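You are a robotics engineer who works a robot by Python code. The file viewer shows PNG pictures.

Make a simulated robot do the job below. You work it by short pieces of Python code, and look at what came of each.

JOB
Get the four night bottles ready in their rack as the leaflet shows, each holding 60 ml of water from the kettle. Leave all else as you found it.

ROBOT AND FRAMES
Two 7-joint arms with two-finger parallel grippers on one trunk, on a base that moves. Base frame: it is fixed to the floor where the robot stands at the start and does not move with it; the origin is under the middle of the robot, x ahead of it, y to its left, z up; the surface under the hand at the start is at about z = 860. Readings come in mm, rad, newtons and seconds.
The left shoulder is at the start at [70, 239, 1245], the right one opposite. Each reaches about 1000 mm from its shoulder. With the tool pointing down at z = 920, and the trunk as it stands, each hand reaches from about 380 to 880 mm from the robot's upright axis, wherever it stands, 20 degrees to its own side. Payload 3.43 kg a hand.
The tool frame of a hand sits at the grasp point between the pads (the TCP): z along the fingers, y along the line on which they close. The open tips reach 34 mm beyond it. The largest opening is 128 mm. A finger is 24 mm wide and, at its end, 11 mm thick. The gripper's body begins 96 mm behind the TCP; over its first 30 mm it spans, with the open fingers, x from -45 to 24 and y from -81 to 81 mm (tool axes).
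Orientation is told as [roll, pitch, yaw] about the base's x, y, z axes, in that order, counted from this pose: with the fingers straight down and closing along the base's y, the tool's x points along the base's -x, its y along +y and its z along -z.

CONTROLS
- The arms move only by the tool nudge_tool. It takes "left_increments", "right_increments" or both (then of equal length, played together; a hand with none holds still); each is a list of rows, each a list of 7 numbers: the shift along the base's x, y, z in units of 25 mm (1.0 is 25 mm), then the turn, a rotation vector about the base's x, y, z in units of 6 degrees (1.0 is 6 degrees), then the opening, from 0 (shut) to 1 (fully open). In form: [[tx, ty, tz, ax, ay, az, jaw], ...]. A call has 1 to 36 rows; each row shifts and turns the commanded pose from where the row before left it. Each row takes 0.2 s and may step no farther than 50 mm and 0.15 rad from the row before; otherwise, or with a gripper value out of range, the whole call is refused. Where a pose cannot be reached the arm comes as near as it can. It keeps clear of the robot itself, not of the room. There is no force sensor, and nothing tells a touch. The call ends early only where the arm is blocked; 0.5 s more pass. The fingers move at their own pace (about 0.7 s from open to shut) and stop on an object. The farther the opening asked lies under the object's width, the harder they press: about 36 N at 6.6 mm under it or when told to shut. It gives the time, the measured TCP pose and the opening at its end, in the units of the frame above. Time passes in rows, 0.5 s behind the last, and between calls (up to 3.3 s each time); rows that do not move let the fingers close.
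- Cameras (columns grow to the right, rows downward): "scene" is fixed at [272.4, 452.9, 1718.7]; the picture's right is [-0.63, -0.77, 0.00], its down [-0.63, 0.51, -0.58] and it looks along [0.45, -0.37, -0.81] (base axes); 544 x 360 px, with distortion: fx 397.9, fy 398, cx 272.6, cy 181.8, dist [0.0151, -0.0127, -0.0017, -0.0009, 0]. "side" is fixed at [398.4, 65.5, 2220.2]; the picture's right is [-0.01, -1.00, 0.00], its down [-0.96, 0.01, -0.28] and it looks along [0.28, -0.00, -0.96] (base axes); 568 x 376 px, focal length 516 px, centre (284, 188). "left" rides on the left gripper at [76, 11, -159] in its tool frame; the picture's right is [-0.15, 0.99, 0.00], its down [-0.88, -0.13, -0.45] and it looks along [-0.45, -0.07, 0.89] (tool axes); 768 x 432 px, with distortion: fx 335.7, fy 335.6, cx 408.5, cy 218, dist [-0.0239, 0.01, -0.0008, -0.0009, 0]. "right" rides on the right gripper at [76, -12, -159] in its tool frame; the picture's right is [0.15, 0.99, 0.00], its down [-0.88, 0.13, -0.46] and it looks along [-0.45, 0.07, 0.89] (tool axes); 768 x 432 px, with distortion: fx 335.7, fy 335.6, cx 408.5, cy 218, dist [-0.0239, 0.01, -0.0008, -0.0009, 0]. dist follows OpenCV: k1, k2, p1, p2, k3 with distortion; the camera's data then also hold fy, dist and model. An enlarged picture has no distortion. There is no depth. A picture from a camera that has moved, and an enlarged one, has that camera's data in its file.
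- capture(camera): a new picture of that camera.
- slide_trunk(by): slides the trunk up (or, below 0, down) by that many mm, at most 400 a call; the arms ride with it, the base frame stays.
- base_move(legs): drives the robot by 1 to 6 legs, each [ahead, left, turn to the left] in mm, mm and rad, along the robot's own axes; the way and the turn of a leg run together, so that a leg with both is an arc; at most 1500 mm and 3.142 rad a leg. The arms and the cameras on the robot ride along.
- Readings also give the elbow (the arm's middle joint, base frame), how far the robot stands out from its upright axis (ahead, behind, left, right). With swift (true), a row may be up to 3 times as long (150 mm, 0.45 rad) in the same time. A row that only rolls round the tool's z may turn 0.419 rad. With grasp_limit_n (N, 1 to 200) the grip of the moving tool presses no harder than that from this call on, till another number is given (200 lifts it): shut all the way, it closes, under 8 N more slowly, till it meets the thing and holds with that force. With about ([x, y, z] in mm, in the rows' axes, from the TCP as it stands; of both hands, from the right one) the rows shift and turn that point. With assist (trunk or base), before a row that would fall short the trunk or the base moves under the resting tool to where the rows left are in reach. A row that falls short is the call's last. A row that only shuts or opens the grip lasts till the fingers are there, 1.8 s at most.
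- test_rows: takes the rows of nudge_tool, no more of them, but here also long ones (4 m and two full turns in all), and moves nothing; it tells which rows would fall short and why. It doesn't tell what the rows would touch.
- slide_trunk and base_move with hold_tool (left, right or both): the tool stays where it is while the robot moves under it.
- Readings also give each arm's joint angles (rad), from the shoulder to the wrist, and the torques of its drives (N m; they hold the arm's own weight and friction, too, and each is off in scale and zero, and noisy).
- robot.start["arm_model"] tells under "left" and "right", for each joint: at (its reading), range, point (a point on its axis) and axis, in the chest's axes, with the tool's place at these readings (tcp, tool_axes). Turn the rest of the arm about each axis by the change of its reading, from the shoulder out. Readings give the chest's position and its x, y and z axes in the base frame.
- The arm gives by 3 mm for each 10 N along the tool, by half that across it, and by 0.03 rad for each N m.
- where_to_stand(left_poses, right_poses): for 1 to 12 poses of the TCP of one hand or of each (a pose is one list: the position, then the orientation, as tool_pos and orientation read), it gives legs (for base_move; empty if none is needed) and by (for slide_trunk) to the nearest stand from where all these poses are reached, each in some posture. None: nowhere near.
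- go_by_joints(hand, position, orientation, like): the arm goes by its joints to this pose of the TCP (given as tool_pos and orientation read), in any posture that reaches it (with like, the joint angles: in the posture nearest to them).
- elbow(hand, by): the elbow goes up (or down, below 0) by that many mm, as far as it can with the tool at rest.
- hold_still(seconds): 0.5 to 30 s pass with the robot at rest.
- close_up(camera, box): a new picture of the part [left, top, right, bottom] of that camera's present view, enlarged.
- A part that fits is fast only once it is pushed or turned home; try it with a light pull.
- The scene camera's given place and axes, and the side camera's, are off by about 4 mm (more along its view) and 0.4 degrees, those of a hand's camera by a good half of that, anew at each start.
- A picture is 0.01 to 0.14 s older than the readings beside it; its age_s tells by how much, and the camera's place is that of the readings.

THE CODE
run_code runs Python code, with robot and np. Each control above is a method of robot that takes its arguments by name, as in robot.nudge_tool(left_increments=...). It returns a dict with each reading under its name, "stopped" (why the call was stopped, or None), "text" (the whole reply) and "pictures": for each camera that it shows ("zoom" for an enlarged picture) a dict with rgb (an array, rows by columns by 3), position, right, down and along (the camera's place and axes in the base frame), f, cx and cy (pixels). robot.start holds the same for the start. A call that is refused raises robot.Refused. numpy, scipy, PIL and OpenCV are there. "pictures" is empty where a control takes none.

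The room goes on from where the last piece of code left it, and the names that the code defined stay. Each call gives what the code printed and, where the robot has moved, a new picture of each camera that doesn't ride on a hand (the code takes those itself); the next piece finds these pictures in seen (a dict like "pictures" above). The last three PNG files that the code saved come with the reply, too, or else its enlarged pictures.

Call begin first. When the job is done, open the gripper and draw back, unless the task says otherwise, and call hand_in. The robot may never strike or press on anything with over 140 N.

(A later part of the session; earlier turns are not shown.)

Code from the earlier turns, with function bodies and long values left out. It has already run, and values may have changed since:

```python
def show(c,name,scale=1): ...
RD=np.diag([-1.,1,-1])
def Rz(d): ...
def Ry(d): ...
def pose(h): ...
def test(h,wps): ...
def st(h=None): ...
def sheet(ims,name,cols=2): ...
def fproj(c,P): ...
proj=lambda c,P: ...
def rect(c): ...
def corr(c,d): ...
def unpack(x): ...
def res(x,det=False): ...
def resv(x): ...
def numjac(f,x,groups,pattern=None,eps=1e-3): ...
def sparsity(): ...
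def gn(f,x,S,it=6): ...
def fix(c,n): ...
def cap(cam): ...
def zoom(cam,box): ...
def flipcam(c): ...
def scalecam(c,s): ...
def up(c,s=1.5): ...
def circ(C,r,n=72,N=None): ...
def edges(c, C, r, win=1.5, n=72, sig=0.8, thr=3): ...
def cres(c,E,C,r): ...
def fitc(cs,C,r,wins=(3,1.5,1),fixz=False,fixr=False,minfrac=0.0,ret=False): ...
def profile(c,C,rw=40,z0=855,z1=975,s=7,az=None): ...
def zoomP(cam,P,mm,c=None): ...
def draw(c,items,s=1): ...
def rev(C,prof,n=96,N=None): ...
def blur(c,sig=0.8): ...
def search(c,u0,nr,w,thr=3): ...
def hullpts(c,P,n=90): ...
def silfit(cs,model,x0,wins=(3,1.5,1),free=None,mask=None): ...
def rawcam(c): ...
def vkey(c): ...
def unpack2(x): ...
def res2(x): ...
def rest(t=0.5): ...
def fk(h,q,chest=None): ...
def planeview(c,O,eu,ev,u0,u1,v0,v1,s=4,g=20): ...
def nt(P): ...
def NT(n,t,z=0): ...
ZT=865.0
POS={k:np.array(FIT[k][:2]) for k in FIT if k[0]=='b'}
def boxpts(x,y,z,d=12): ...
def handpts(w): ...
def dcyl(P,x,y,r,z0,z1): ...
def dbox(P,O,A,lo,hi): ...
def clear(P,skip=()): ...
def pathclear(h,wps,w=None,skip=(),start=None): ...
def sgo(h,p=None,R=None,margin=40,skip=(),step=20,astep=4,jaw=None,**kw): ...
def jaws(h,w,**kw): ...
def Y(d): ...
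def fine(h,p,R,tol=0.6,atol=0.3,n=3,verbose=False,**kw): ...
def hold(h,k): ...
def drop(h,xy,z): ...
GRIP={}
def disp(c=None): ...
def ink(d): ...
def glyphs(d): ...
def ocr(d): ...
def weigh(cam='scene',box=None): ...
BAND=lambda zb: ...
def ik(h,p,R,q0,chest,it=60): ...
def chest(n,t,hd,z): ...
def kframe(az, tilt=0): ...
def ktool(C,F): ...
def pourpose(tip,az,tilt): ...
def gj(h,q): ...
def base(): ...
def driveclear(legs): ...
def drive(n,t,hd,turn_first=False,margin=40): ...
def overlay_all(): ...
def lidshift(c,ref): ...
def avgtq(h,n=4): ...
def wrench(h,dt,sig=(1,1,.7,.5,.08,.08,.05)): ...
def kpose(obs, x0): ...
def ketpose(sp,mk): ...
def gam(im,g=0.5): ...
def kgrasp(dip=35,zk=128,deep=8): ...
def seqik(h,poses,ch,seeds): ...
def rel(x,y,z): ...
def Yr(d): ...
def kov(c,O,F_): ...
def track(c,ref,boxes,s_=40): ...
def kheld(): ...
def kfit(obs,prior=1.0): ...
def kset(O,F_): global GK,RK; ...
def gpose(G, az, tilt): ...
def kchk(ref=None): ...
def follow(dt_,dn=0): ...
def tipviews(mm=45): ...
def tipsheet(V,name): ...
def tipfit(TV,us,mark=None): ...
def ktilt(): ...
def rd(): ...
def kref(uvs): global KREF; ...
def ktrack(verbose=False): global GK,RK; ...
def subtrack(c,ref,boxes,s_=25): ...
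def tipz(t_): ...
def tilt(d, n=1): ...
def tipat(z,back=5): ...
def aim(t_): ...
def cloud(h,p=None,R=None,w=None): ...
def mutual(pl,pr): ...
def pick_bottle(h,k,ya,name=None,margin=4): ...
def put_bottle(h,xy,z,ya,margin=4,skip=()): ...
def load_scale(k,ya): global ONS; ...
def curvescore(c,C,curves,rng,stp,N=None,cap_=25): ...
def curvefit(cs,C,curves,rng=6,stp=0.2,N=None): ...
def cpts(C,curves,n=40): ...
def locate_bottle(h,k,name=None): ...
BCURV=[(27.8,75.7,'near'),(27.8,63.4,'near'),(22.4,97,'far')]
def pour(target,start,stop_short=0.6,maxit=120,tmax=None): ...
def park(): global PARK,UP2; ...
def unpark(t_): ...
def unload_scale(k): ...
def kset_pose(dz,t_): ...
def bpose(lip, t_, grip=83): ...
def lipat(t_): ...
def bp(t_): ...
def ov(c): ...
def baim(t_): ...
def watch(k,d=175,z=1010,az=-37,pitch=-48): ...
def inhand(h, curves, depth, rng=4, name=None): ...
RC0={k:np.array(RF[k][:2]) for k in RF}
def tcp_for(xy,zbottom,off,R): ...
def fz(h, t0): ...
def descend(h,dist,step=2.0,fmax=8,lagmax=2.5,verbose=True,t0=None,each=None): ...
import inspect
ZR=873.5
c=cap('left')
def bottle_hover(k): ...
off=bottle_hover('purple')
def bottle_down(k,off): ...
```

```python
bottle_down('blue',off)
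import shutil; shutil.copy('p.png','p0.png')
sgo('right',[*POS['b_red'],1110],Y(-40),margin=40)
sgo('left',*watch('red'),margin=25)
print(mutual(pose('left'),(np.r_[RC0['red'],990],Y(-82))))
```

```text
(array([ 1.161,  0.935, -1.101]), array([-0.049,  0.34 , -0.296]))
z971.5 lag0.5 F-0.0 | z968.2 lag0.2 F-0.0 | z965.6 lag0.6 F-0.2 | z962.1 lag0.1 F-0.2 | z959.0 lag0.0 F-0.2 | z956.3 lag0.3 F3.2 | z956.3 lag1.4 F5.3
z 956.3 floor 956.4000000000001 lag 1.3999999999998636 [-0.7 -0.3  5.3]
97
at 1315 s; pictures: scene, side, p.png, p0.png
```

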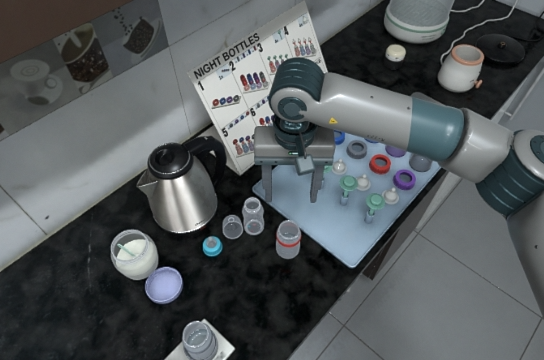

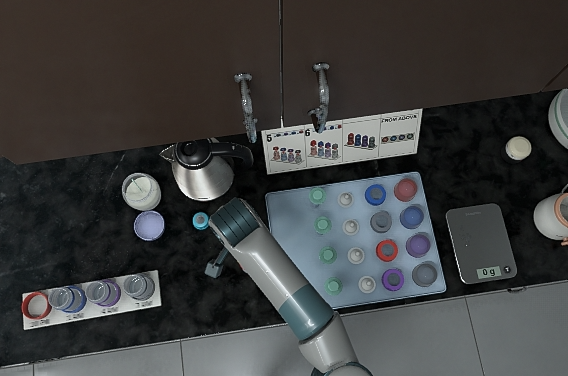

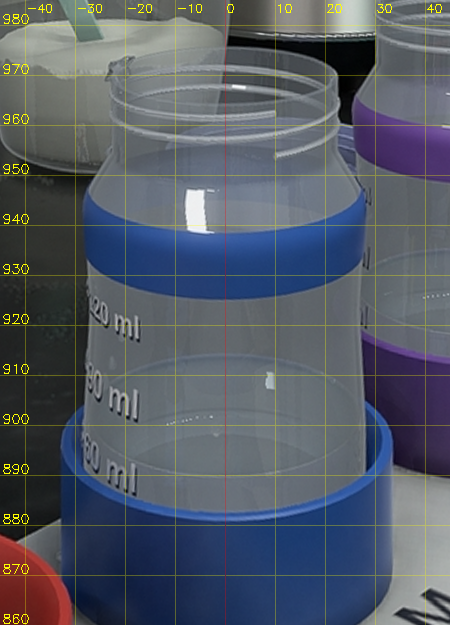

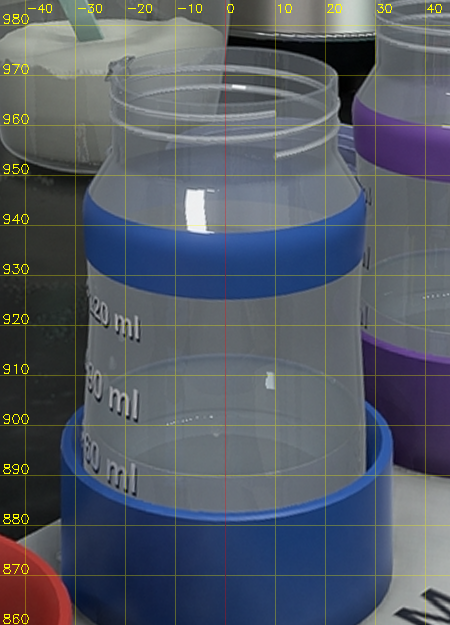

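```python
off=bottle_hover('red'); st()
```

```text
b_red seen at [583.7 151.5] moved [-0.4  0.6] 0.73
grip 55.4 [-1.5 -0.6 -0.9]
off [ 0.3  0.2 83.8] 0.94
(array([-0.313,  1.337,  1.401]), array([-0.178,  0.033, -0.182]))
left [ 339.   800.7 1009.9] [  0.2 -48.3 -37.1] w 128.0 elb [-24.3, 1138.2, 1274.3] q [1.66, 1.337, -2.049, 2.365, 0.859, -0.501, 0.571]
right [478.1 692.1 987.3] [ -0.1   0.2 -81.8] w 55.4 elb [383.1, 361.5, 1222.8] q [1.445, -0.065, -1.506, 1.196, -1.716, 1.585, -0.314]
at 1343 s; pictures: scene, side, loc.png, ih.png, p.png
```

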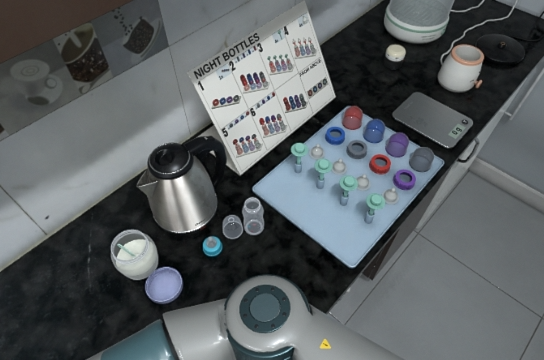

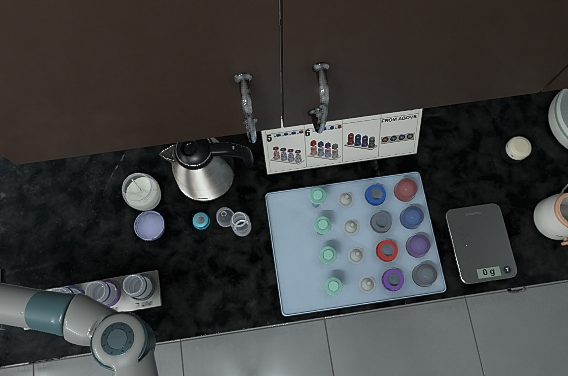

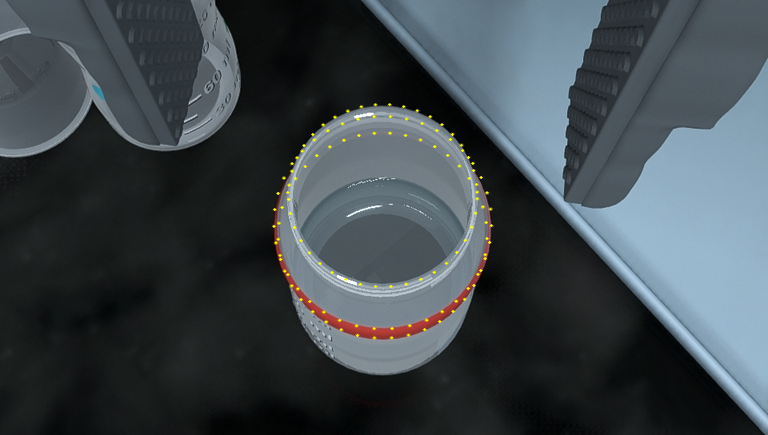

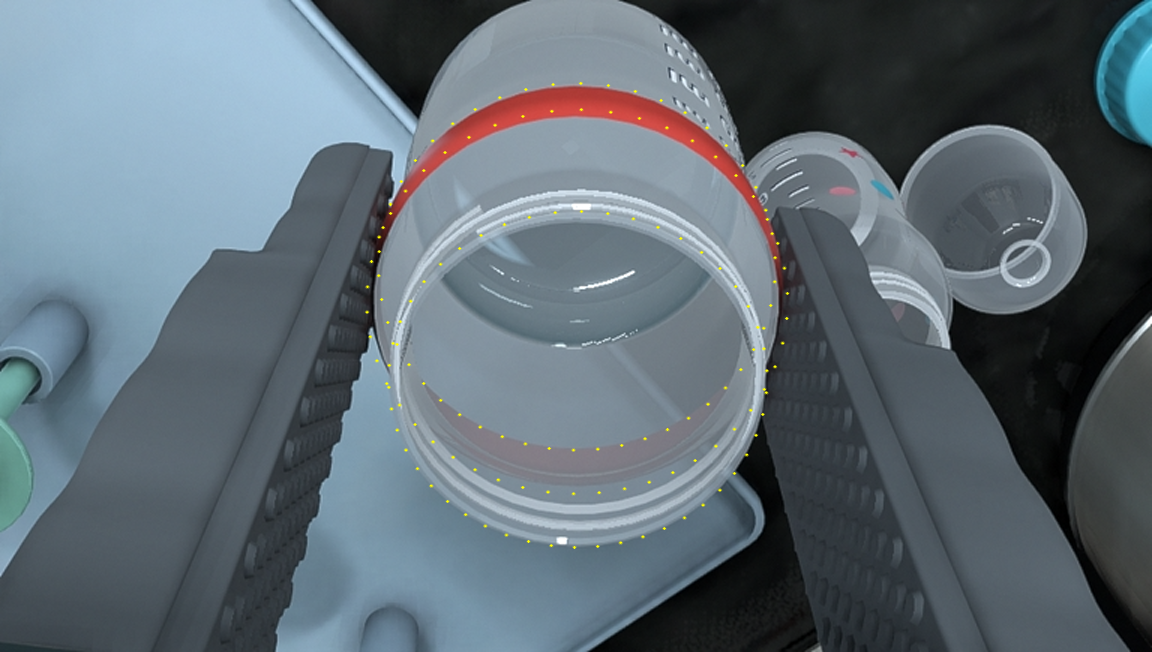

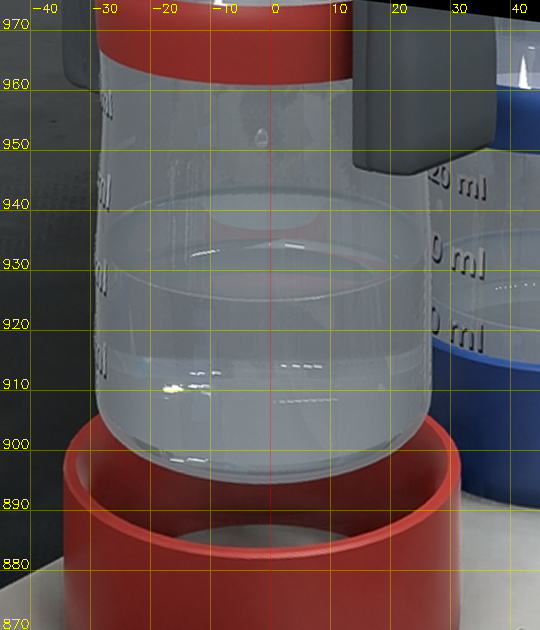

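```python
bottle_down('red',off); st()
print(BCURV)
```

```text
(array([0.387, 0.437, 1.001]), array([-0.026, -0.235,  0.334]))
z969.6 lag-0.2 F-0.0 | z967.8 lag1.0 F-0.0 | z964.4 lag0.6 F0.5 | z960.4 lag-0.4 F0.6 | z959.1 lag1.3 F0.2 | z957.5 lag1.7 F0.8
z 957.5 floor 957.3000000000001 lag 1.6999999999999318 [-0.2  0.2  0.8]
left [ 338.9  800.6 1009.9] [  0.2 -48.3 -37.1] w 128.0 elb [-24.3, 1138.2, 1274.3] q [1.66, 1.337, -2.049, 2.365, 0.859, -0.501, 0.571]
right [ 477.8  691.5 1110.3] [ -0.2   0.  -81.7] w 74.1 elb [385.3, 366.6, 1300.0] q [1.611, -0.077, -1.417, 1.176, -1.592, 1.723, -0.314]
[(27.8, 75.7, 'near'), (27.8, 63.4, 'near'), (22.4, 97, 'far')]
at 1354 s; pictures: scene, side, p.png
```

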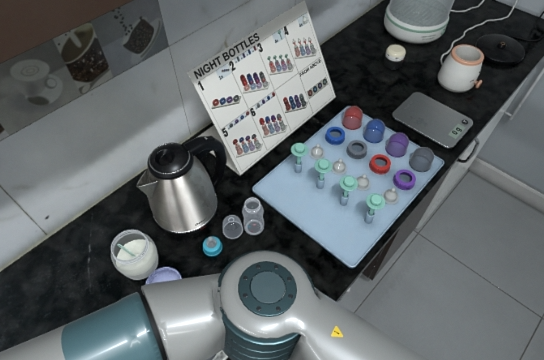

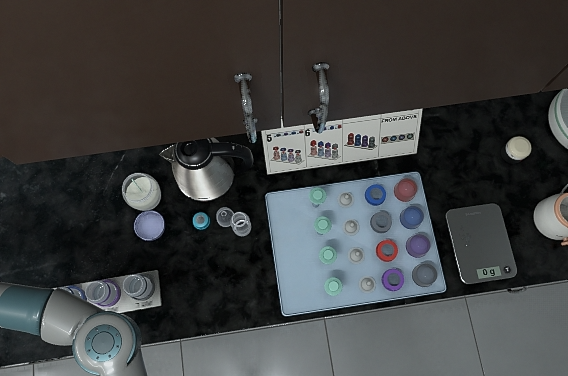

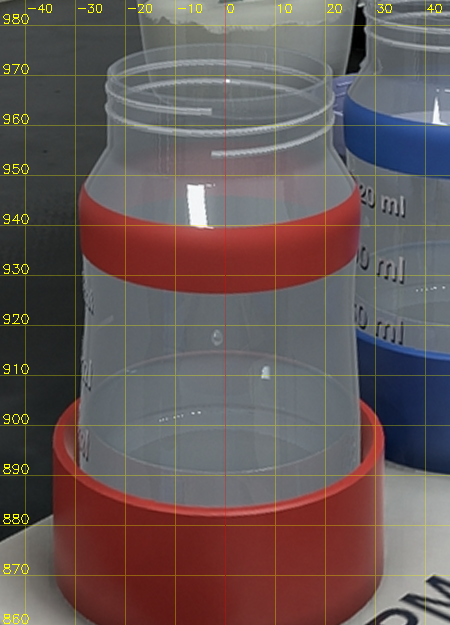

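```python
BC={}
ims=[]
VIEWS={}
for k in ['red','blue','purple','grey']:
    sgo('left',*watch(k if k!='grey' else 'purple'),margin=25)
    sgo('right',[*RC0[k],1060],Y(-82),margin=25,step=15); rest()
    zr=zoomP('right',[*RC0[k],ZR+75],50); zl=zoomP('left',[*RC0[k],ZR+75],45)
    VIEWS[k]=[zr,zl]
    xr,qr=curvefit([zr],[*RC0[k],ZR],BCURV,4,0.1); xl,ql=curvefit([zl],[*RC0[k],ZR],BCURV,4,0.1); x,q_=curvefit([zr,zl],[*RC0[k],ZR],BCURV,4,0.1)
    print(k,(xr-RC0[k]).round(1),qr,(xl-RC0[k]).round(1),ql,(x-RC0[k]).round(1),q_)
    ims+= [draw(zr,cpts([*x,ZR],BCURV)),draw(zl,cpts([*x,ZR],BCURV))]
```

```text
red [-0.9  0.8] 0.69 [-1.6 -0.7] 0.72 [-2.   0.3] 0.69
blue [ 0.8 -0.2] 0.86 [-1.8  2.6] 0.63 [-1.8  2.6] 0.65
purple [-1.9  0.2] 0.8 [-2.3  1.7] 0.58 [-2.3  1.6] 0.6
grey [ 1.1 -1.2] 0.61 [1.3 0.8] 0.53 [0.7 0.7] 0.86
at 1368 s; pictures: scene, side, 2179_zoom.png, 2186_zoom.png, 2188_zoom.png
```

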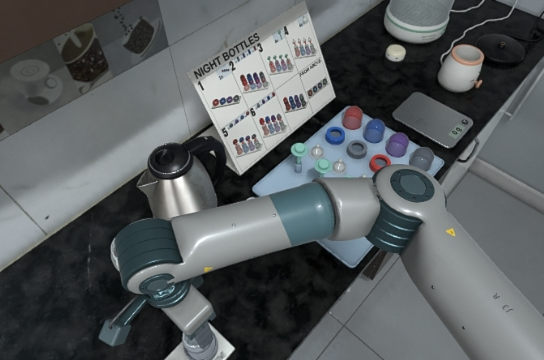

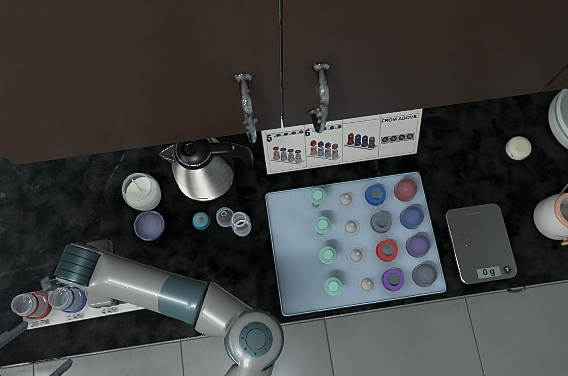

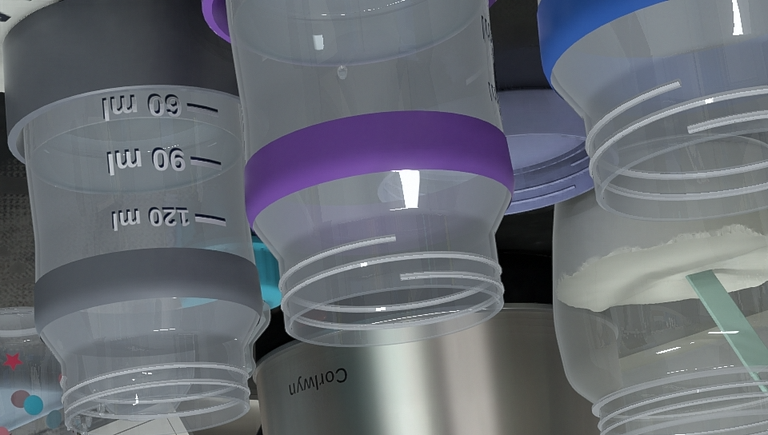

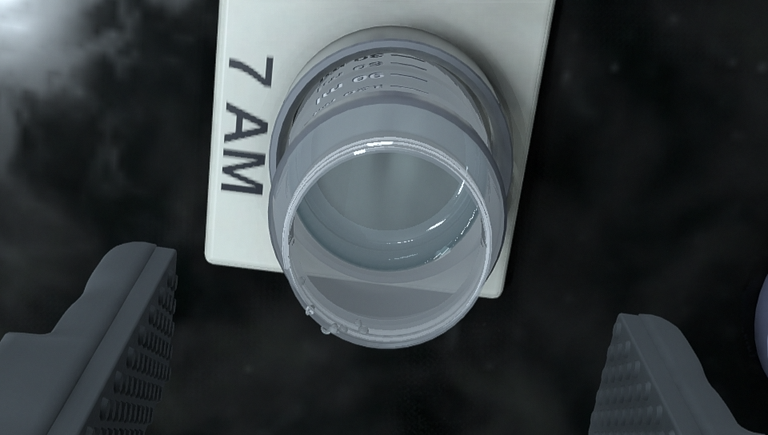

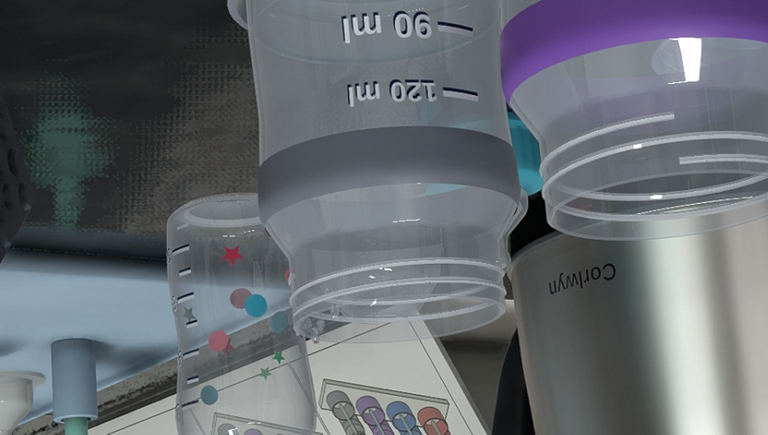

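```python
BC={'red':RC0['red']+[-0.7,-0.7],'blue':RC0['blue']+[0.6,0.5],'purple':RC0['purple']+[-1.3,0.9],'grey':RC0['grey']+[0.7,0.8]}
for k in BC: POS['b_'+k]=BC[k].copy()
sgo('right',[*RC0['grey'],1150],Y(-82),margin=25)
def park_left():
    b=nt(base()); return sgo('left',NT(b[0]+450,b[1]+200,1080),Rz(-37)@Ry(-48)@RD,margin=25)
park_left(); st()
sgo('right',NT(520,250,1150),Y(-82))
drive(-20,100,8); st()
```

```text
Traceback (most recent call last):
  File "code111", line 6, in <module>
    park_left(); st()
    ~~~~~~~~~^^
  File "code111", line 5, in park_left
    b=nt(base()); return sgo('left',NT(b[0]+450,b[1]+200,1080),Rz(-37)@Ry(-48)@RD,margin=25)
                         ~~~^^^^^^^^^^^^^^^^^^^^^^^^^^^^^^^^^^^^^^^^^^^^^^^^^^^^^^^^^^^^^^^^
  File "code34", line 62, in sgo
    return go(h,p,R,step,astep,jaw,**kw)
  File "code9", line 8, in go
    if not t.startswith('every row'): raise RuntimeError('unreachable: '+t)
                                      ^^^^^^^^^^^^^^^^^^^^^^^^^^^^^^^^^^^^^
RuntimeError: unreachable: left hand would fall short: row 1 (row 1: joint 4 at its end (1 is at the shoulder); short by 100.0 mm and 0.0 rad; the last pose is in reach with the trunk moved by 150.0 mm; with assist the robot looks for a place from which the rows are in reach)
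at 1370 s; pictures: scene, side
```

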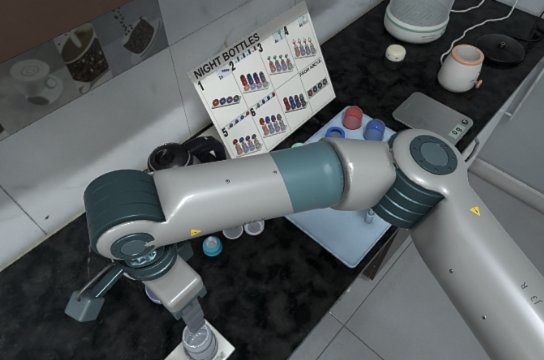

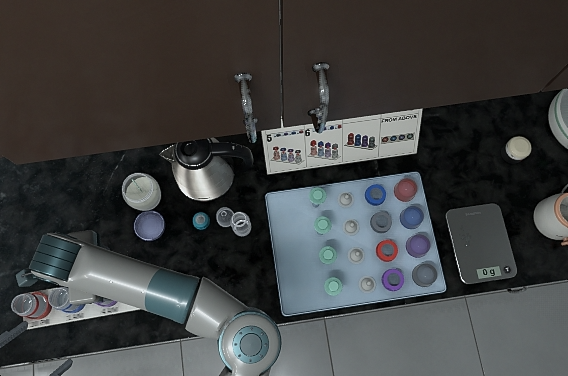

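```python
b=nt(base()); print(b, nt(pose('left')[0]))
for dn,dt,z,az,pt in [(450,350,1050,-37,-48),(430,400,1080,-37,-48),(430,380,1090,-37,-35),(450,330,1080,-37,-30),(420,420,1050,-37,-48)]:
    print(dn,dt,z,az,pt,test('left',[(NT(b[0]+dn,b[1]+dt,z),Rz(az)@Ry(pt)@RD)])[:100])
```

```text
[-62.992 480.846] [451.077 567.546]
450 350 1050 -37 -48 every row is in reach
430 400 1080 -37 -48 every row is in reach
430 380 1090 -37 -35 every row is in reach
450 330 1080 -37 -30 every row is in reach
420 420 1050 -37 -48 every row is in reach
at 1370 s; pictures: scene, side
```

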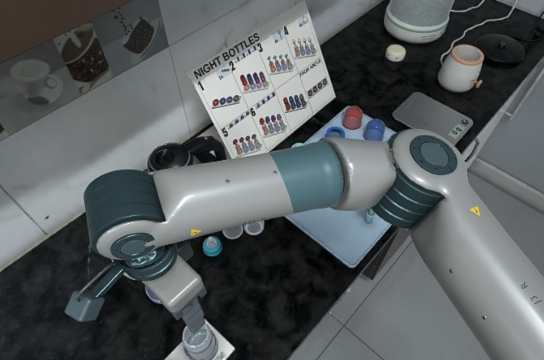

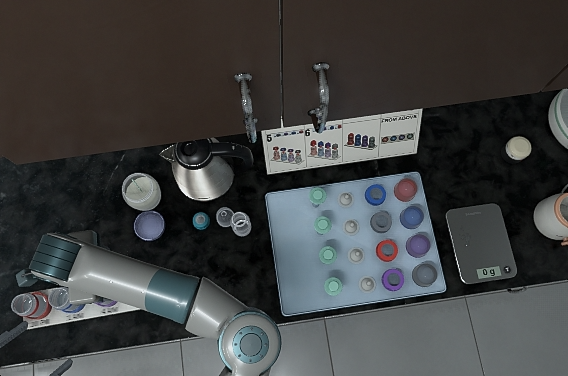

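```python
def park_left():
    b=nt(base()); return sgo('left',NT(b[0]+450,b[1]+350,1060),Rz(-37)@Ry(-48)@RD,margin=25)
park_left()
sgo('right',NT(520,300,1150),Y(-82))
drive(-30,100,8); st()
for k in ['v3','v0','t0','c_blue','k_red']:
    print(k,test('right',[([*POS[k],1150],Y(-82)),([*POS[k],910],Y(-82))])[:100])
```

```text
base n,t [-32.8 106.3] hd 8.48 clear [('left:b_blue', 91), ('left:b_red', 94)]
left [ 350.1  510.6 1061.9] [  0.5 -48.4 -36.9] w 128.0 elb [-96.8, 764.7, 1261.6] q [1.618, 1.693, -1.791, 2.405, 1.52, -0.618, -0.119]
right [ 557.4    3.3 1149.1] [  0.2   0.2 -81.9] w 74.1 elb [446.0, -312.9, 1309.1] q [1.669, 0.667, -1.388, 1.84, -1.433, 1.777, -0.368]
v3 every row is in reach
v0 every row is in reach
t0 every row is in reach
c_blue every row is in reach
k_red every row is in reach
at 1379 s; pictures: scene, side
```

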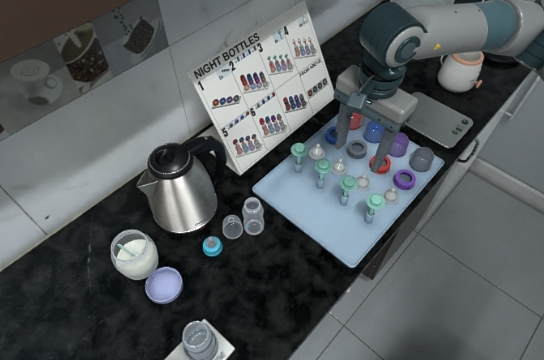

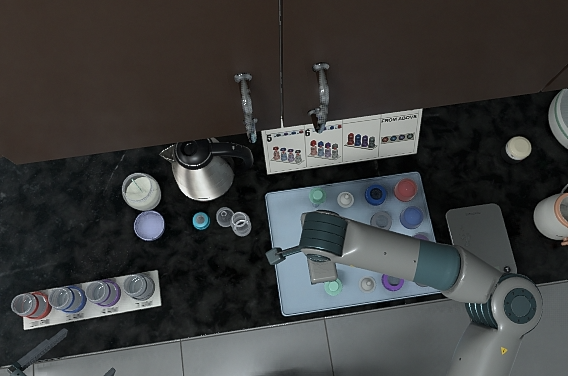

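```python
sgo('right',[*POS['v3'],1040],Y(-82),margin=25,step=15,jaw=46/128.2); rest()
zr=zoomP('right',[*POS['v3'],950],45)
VC=[(22,87,'all'),(13,97,'all')]
show(draw(zr,cpts([*POS['v3'],ZT],VC),1.3),'r.png')
zl=zoomP('left',[*POS['v3'],930],70); show(profile(zl,POS['v3'],45,860,1020,4),'p.png')
```

```text
at 1382 s; pictures: scene, side, r.png, p.png
```

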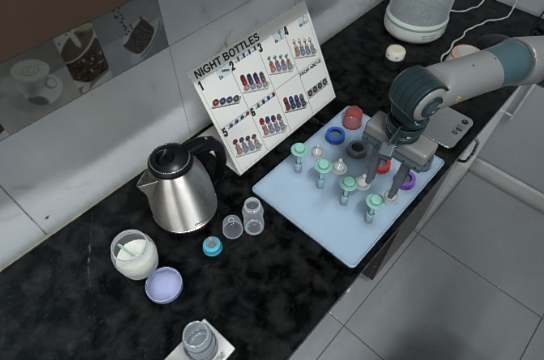

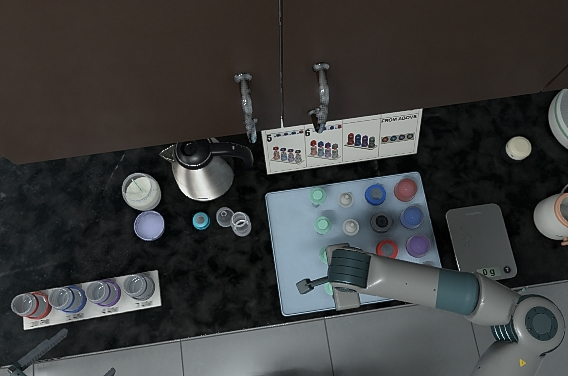

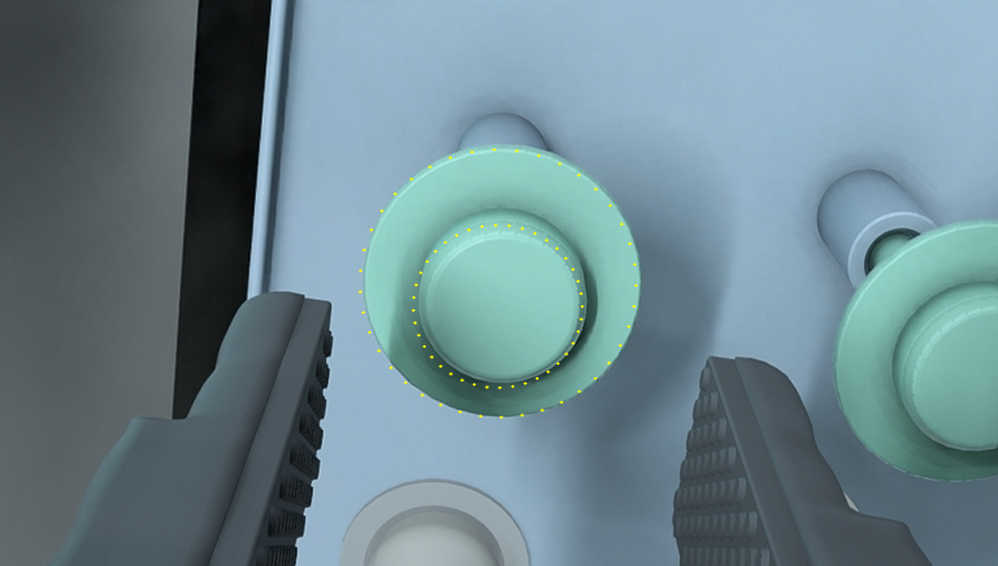

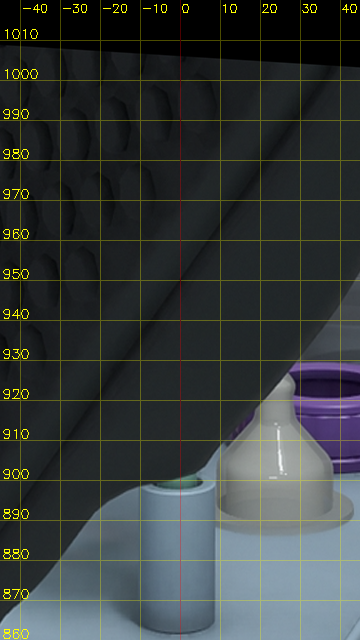

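```python
for n,t,z,az,pt in [(470,100,1000,-60,-52),(470,150,1000,-60,-52),(490,120,1000,-65,-55),(470,200,1000,-60,-52),(480,60,990,-55,-52),(500,50,990,-60,-52)]:
    P=NT(n,t,z);R=Rz(az)@Ry(pt)@RD
    print(n,t,z,az,pt,test('left',[(P,R)])[:90],pathclear('left',[(P,R)])[:2],mutual((P,R),pose('right')))
```

```text
470 100 1000 -60 -52 every row is in reach [('b_grey', 58.7), ('b_purple', 75.5)] 166
470 150 1000 -60 -52 every row is in reach [('b_grey', 53.3), ('b_purple', 72.9)] 215
490 120 1000 -65 -55 every row is in reach [('b_grey', 50.3), ('b_purple', 71.5)] 186
470 200 1000 -60 -52 every row is in reach [('b_grey', 46.2), ('b_purple', 69.1)] 265
480 60 990 -55 -52 every row is in reach [('b_grey', 57.5), ('b_purple', 75.1)] 124
500 50 990 -60 -52 every row is in reach [('b_grey', 52.5), ('b_purple', 72.6)] 116
at 1382 s; pictures: scene, side
```

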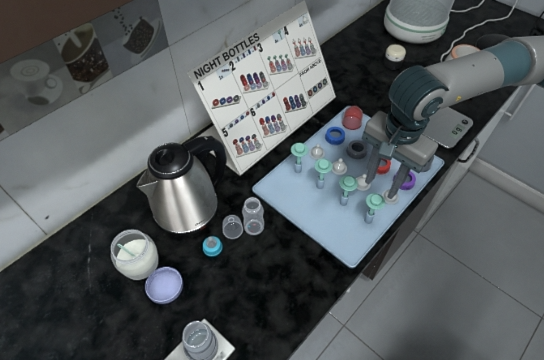

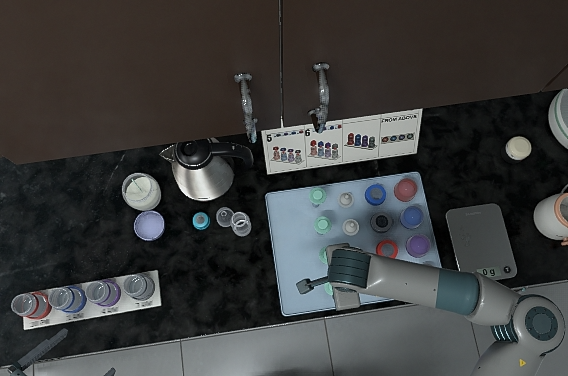

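```python
def watch_tray():
    sgo('left',NT(420,250,1050),Rz(-50)@Ry(-50)@RD,margin=40); sgo('left',NT(470,100,1000),Rz(-60)@Ry(-52)@RD,margin=40)
def unwatch_tray():
    sgo('left',NT(420,250,1050),Rz(-50)@Ry(-50)@RD,margin=40); park_left()
watch_tray(); rest(); st()
c=cap('left'); show(c,'l.png')
zl=zoomP('left',[*POS['v3'],935],80); show(profile(zl,POS['v3'],45,860,1020,6),'p.png')
```

```text
Traceback (most recent call last):
  File "code116", line 5, in <module>
    watch_tray(); rest(); st()
    ~~~~~~~~~~^^
  File "code116", line 2, in watch_tray
    sgo('left',NT(420,250,1050),Rz(-50)@Ry(-50)@RD,margin=40); sgo('left',NT(470,100,1000),Rz(-60)@Ry(-52)@RD,margin=40)
    ~~~^^^^^^^^^^^^^^^^^^^^^^^^^^^^^^^^^^^^^^^^^^^^^^^^^^^^^^
  File "code34", line 62, in sgo
    return go(h,p,R,step,astep,jaw,**kw)
  File "code9", line 8, in go
    if not t.startswith('every row'): raise RuntimeError('unreachable: '+t)
                                      ^^^^^^^^^^^^^^^^^^^^^^^^^^^^^^^^^^^^^
RuntimeError: unreachable: left hand would fall short: row 1 (row 1: joint 4 at its end (1 is at the shoulder); short by 94.0 mm and 0.105 rad; the last pose is in reach with the trunk moved by 50.0 mm; with assist the robot looks for a place from which the rows are in reach)
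at 1382 s; pictures: scene, side
```

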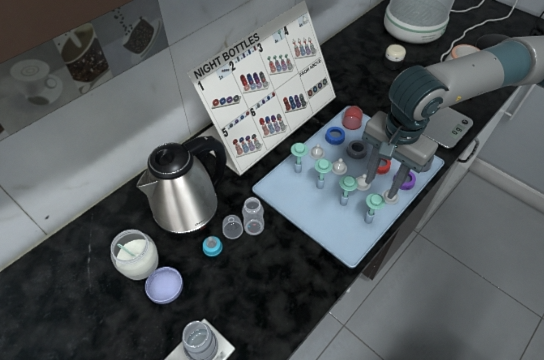

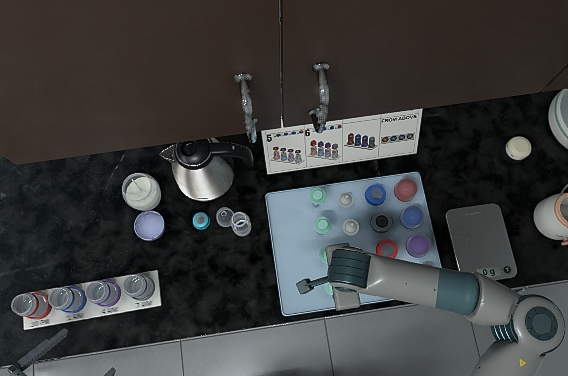

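```python
def watch_tray():
    sgo('left',NT(490,280,1060),Rz(-50)@Ry(-48)@RD,margin=40); sgo('left',NT(490,100,1005),Rz(-62)@Ry(-50)@RD,margin=40)
def unwatch_tray():
    sgo('left',NT(490,280,1060),Rz(-50)@Ry(-48)@RD,margin=40); park_left()
watch_tray(); rest(); st()
c=cap('left'); show(c,'l.png')
zl=zoomP('left',[*POS['v3'],935],80); show(profile(zl,POS['v3'],45,860,1020,6),'p.png')
```

```text
left [ 471.8  168.7 1006.5] [  0.2 -50.5 -62.2] w 128.0 elb [282.0, 650.1, 1204.6] q [1.4, 0.719, -1.712, 2.224, 0.913, -0.627, 0.517]
right [ 515.2  -52.9 1040.6] [  0.1   0.1 -81.8] w 46.4 elb [413.6, -379.2, 1247.8] q [1.491, 0.841, -1.44, 2.07, -1.59, 1.656, -0.34]
at 1389 s; pictures: scene, side, l.png, p.png
```

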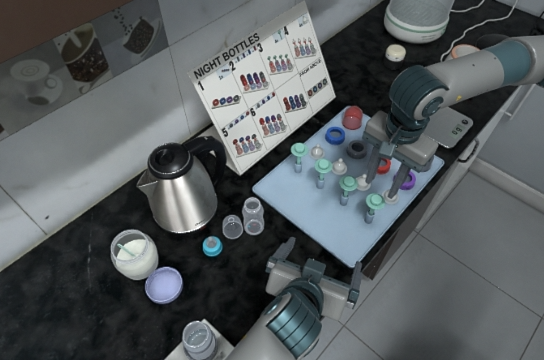

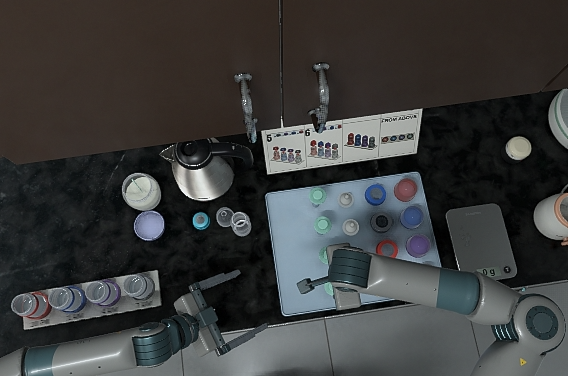

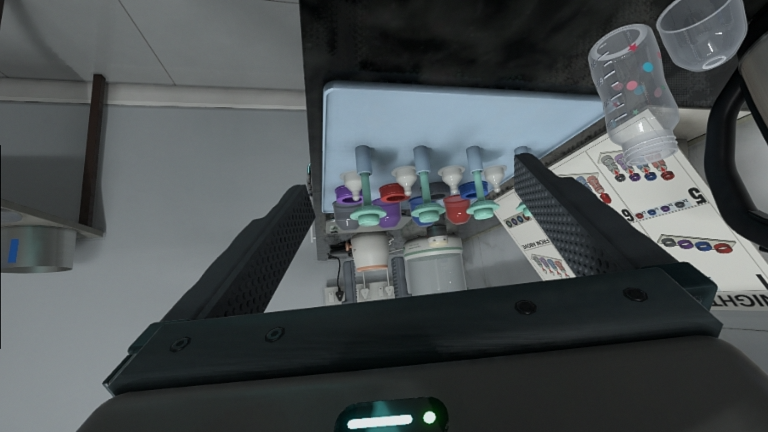

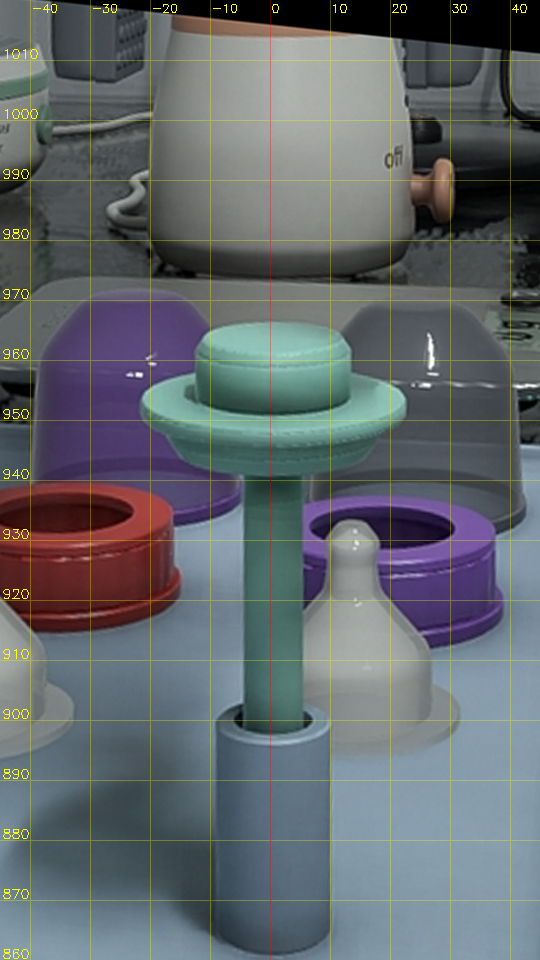

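```python
VC=[(22,88.2,'all'),(13,88.3,'front')]
x,q_=curvefit([zr],[*POS['v3'],ZT],VC,5,0.1); print(x,x-POS['v3'],q_)
POS['v3']=x
R=Y(-82)
sgo('right',[*x,1000],R,margin=0,skip=('v3',),step=10); print(fine('right',np.r_[x,1000],R,tol=.8,atol=.4))
sgo('right',[*x,990.5],R,margin=0,skip=('v3',),step=5); print(fine('right',np.r_[x,990.5],R,tol=.8,atol=.4))
rest(); st()
zl=zoomP('left',[*POS['v3'],955],80); show(profile(zl,POS['v3'],45,925,1000,9),'p.png')
zr2=zoomP('right',[*POS['v3'],955],40); show(draw(zr2,cpts([*POS['v3'],ZT],VC),1.3),'r.png')
```

```text
[515.298 -51.924] [0.4 0.7] 0.25
(array([ 0.298, -0.024, -0.9  ]), array([ 0.656, -0.14 ,  0.221]))
(array([-0.902,  0.376,  0.8  ]), array([-0.129,  0.098,  0.105]))
left [ 471.7  168.6 1006.5] [  0.2 -50.5 -62.2] w 128.0 elb [285.4, 647.7, 1207.0] q [1.408, 0.719, -1.71, 2.225, 0.922, -0.628, 0.517]
right [515.8 -52.6 989.7] [  0.1   0.1 -82.2] w 46.4 elb [411.0, -378.1, 1225.9] q [1.433, 0.84, -1.499, 2.063, -1.672, 1.583, -0.335]
at 1396 s; pictures: scene, side, p.png, r.png
```

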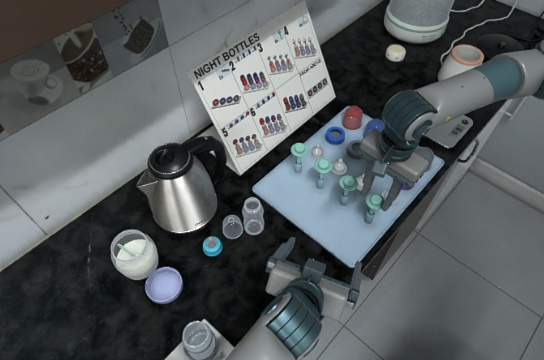

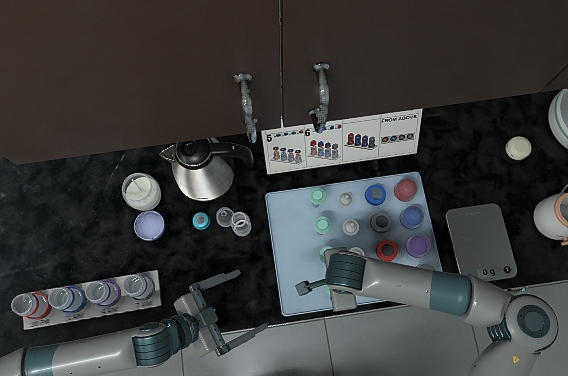

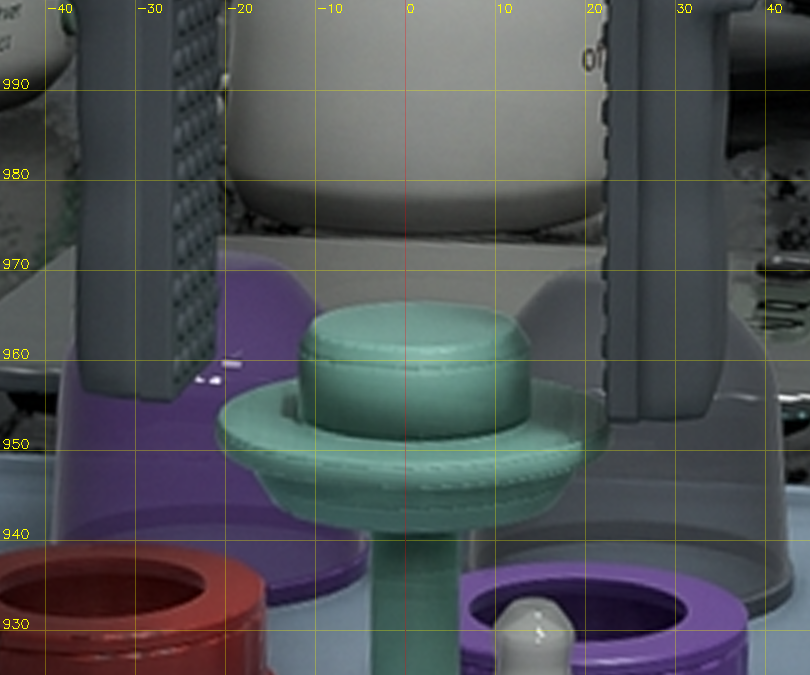

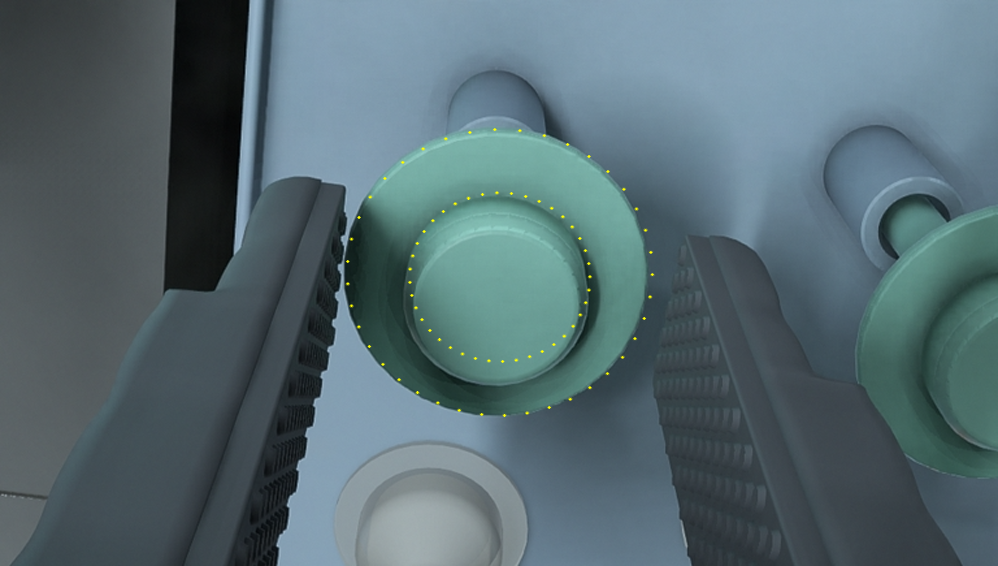

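```python
VC=[(21.7,88,'all')]
x,q_=curvefit([zr2],[*POS['v3'],ZT],VC,5,0.1); print(x,q_); POS['v3']=x
print(fine('right',np.r_[x,988.4],R,tol=.7,atol=.4))
jaws('right',0,grasp_limit_n=16); rest(); st()
hold('right','v3'); print(GRIP)
zl=zoomP('left',[*POS['v3'],955],80); a=profile(zl,POS['v3'],45,885,1000,6)
p,_=pose('right'); sgo('right',p+[0,0,12],R,margin=-10,skip=('tray',),step=4); rest(); st()
zl=zoomP('left',[*POS['v3'],955],80); sheet([a,profile(zl,POS['v3'],45,885,1000,6)],'p.png')
```

```text
[514.798 -52.324] 0.33
(array([-0.902,  0.176, -0.5  ]), array([ 0.274, -0.309,  0.335]))
left [ 471.8  168.7 1006.5] [  0.2 -50.5 -62.2] w 128.0 elb [285.4, 647.7, 1207.0] q [1.408, 0.719, -1.71, 2.225, 0.922, -0.628, 0.517]
right [515.3 -52.2 989.2] [ -0.3  -0.3 -82.3] w 25.0 elb [411.9, -375.1, 1227.4] q [1.435, 0.834, -1.501, 2.059, -1.667, 1.592, -0.333]
{'right': np.float64(124.20000000000005), 'left': np.float64(82.39999999999998)}
left [ 471.8  168.7 1006.5] [  0.2 -50.5 -62.2] w 128.0 elb [285.4, 647.7, 1207.0] q [1.408, 0.719, -1.71, 2.225, 0.922, -0.628, 0.517]
right [ 514.6  -51.4 1001.6] [  0.1   0.1 -82.3] w 25.0 elb [415.1, -377.2, 1232.0] q [1.449, 0.84, -1.487, 2.066, -1.649, 1.602, -0.332]
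at 1401 s; pictures: scene, side, p.png
```

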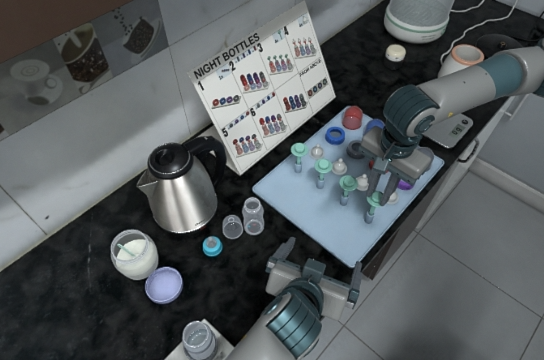

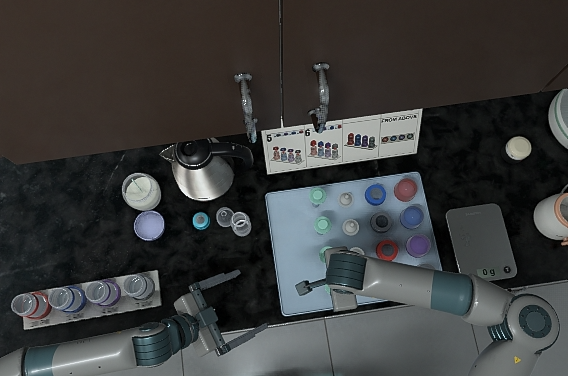

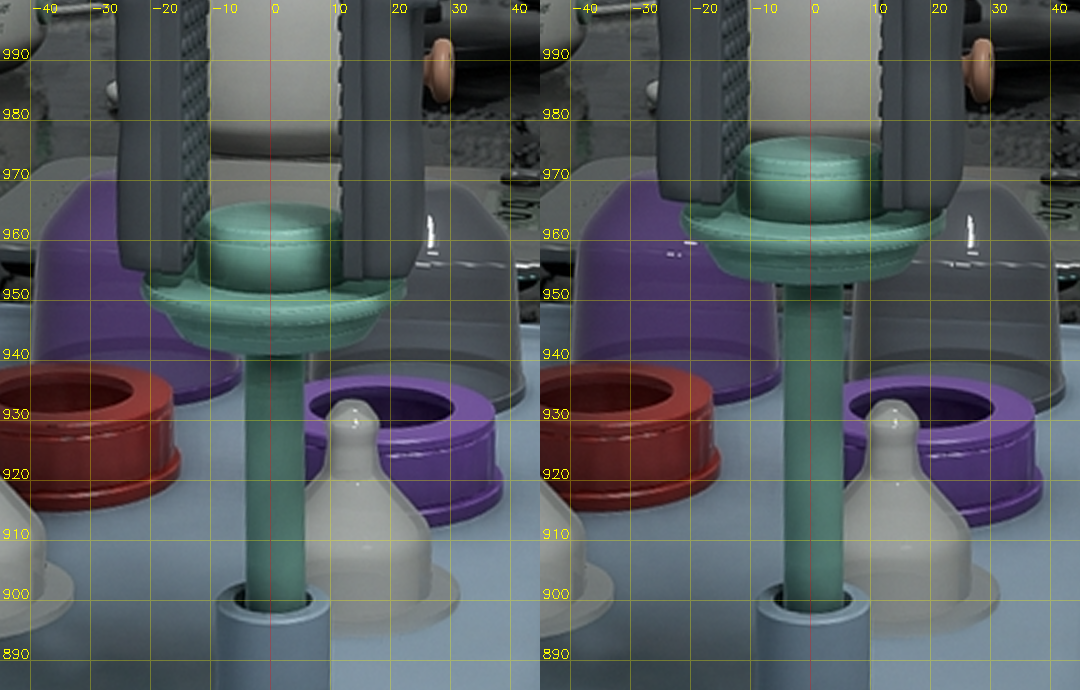

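```python
x=pose('right')[0][:2]
sgo('right',[*x,1040],R,margin=-10,skip=('tray',),step=6); rest(); st()
zl=zoomP('left',[*POS['v3'],955],80); show(profile(zl,POS['v3'],45,885,1020,6),'p.png')
off,q_=inhand('right',VC,GRIP['right'],name='ih.png'); print(off,q_)
```

```text
left [ 471.8  168.7 1006.5] [  0.2 -50.5 -62.2] w 128.0 elb [285.4, 647.7, 1207.0] q [1.408, 0.719, -1.71, 2.225, 0.922, -0.628, 0.517]
right [ 513.4  -52.8 1040.7] [ -0.1  -0.1 -81.8] w 25.0 elb [413.0, -375.6, 1249.6] q [1.506, 0.838, -1.449, 2.07, -1.576, 1.656, -0.335]
[  0.194   2.15  124.2  ] 0.59
at 1404 s; pictures: scene, side, p.png, ih.png
```

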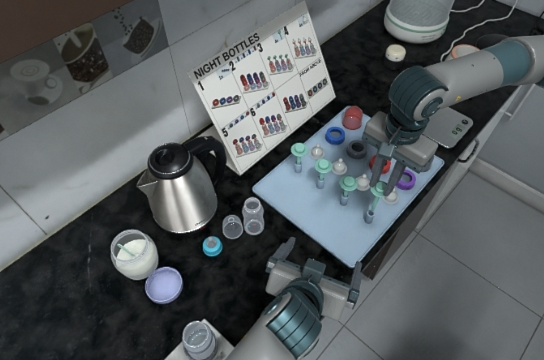

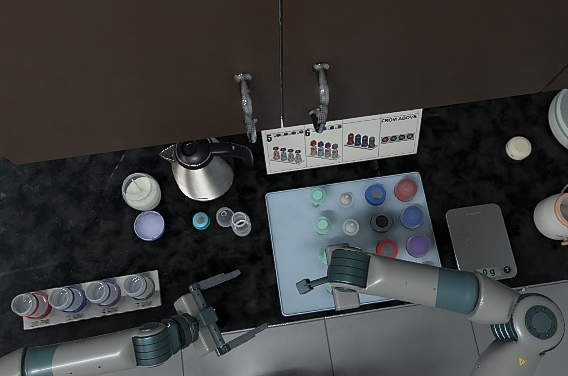

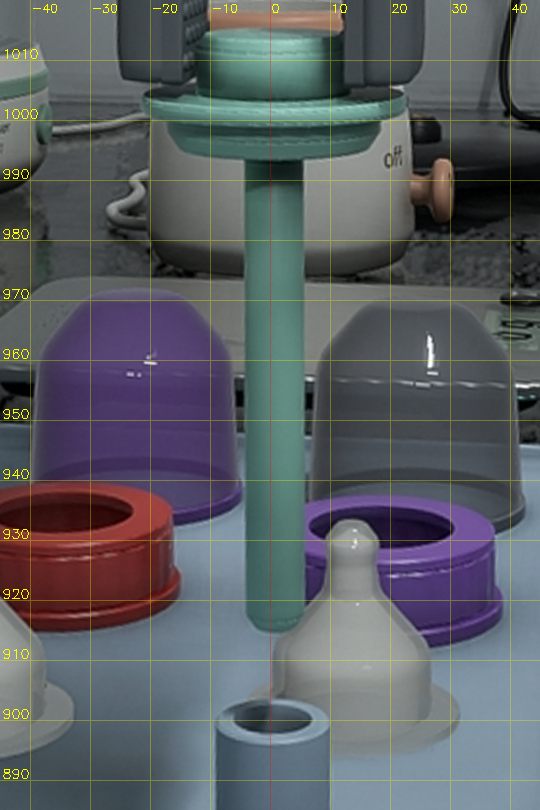

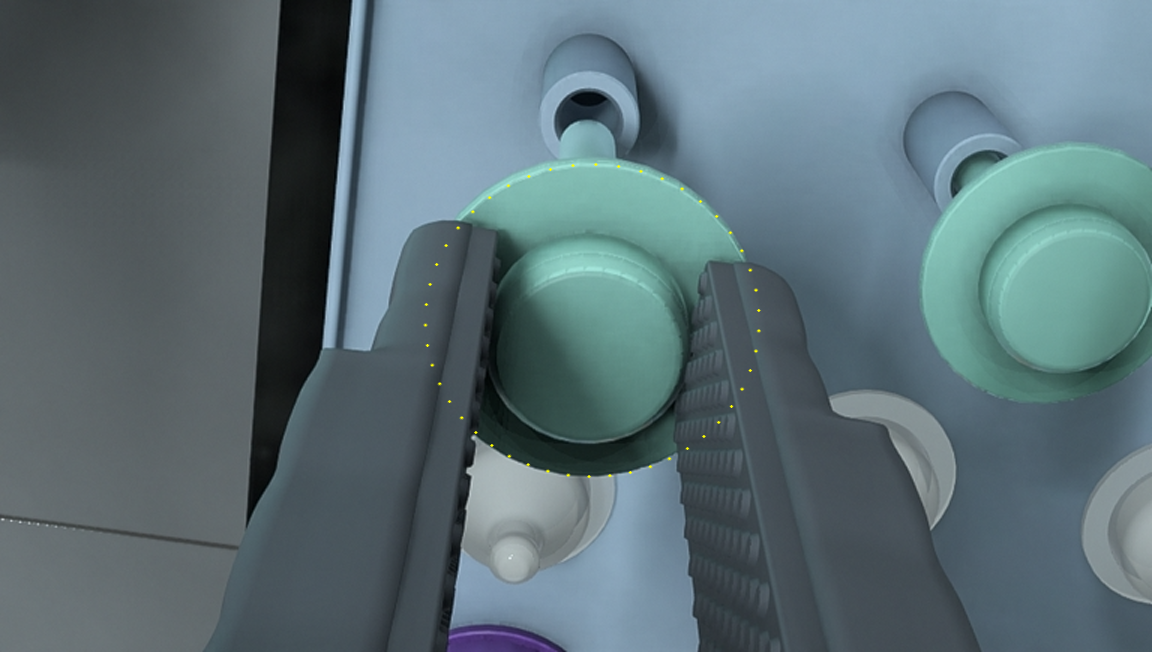

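```python
def to_rack(z=1160):
    p,R_=pose('right'); sgo('right',[p[0],p[1],z],Y(-82),margin=10,step=20)
    b=nt(base()); sgo('right',NT(b[0]+570,b[1]-140,z),Y(-82),margin=40)
    drive(-60,490,8)
def to_tray(z=1160):
    p,R_=pose('right'); sgo('right',[p[0],p[1],z],Y(-82),margin=10,step=20)
    park_left(); b=nt(base()); sgo('right',NT(b[0]+570,b[1]-140,z),Y(-82),margin=40)
    drive(-30,100,8)
off=np.array([0.2,1.2,125.0])
p,_=pose('right'); sgo('right',[p[0],p[1],1160],R,margin=5)
unwatch_tray(); to_rack()
k='red'
sgo('left',*watch(k),margin=25)
sgo('right',tcp_for(BC[k],1035,off,R),R,margin=40)
sgo('right',tcp_for(BC[k],980,off,R),R,margin=5,step=10); print(fine('right',tcp_for(BC[k],980,off,R),R,tol=1,atol=.4,n=2))
rest(); zl=zoomP('left',[*BC[k],975],60); show(profile(zl,BC[k],45,935,1030,6),'p.png'); show(zoomP('right',[*BC[k],990],60),'r.png')
```

```text
base n,t [-60.6 486.7] hd 9.0 clear [('right:b_grey', 69), ('left:b_blue', 92)]
(array([ 0.053,  0.562, -0.8  ]), array([-0.13 ,  0.097, -0.124]))
at 1427 s; pictures: scene, side, p.png, r.png
```

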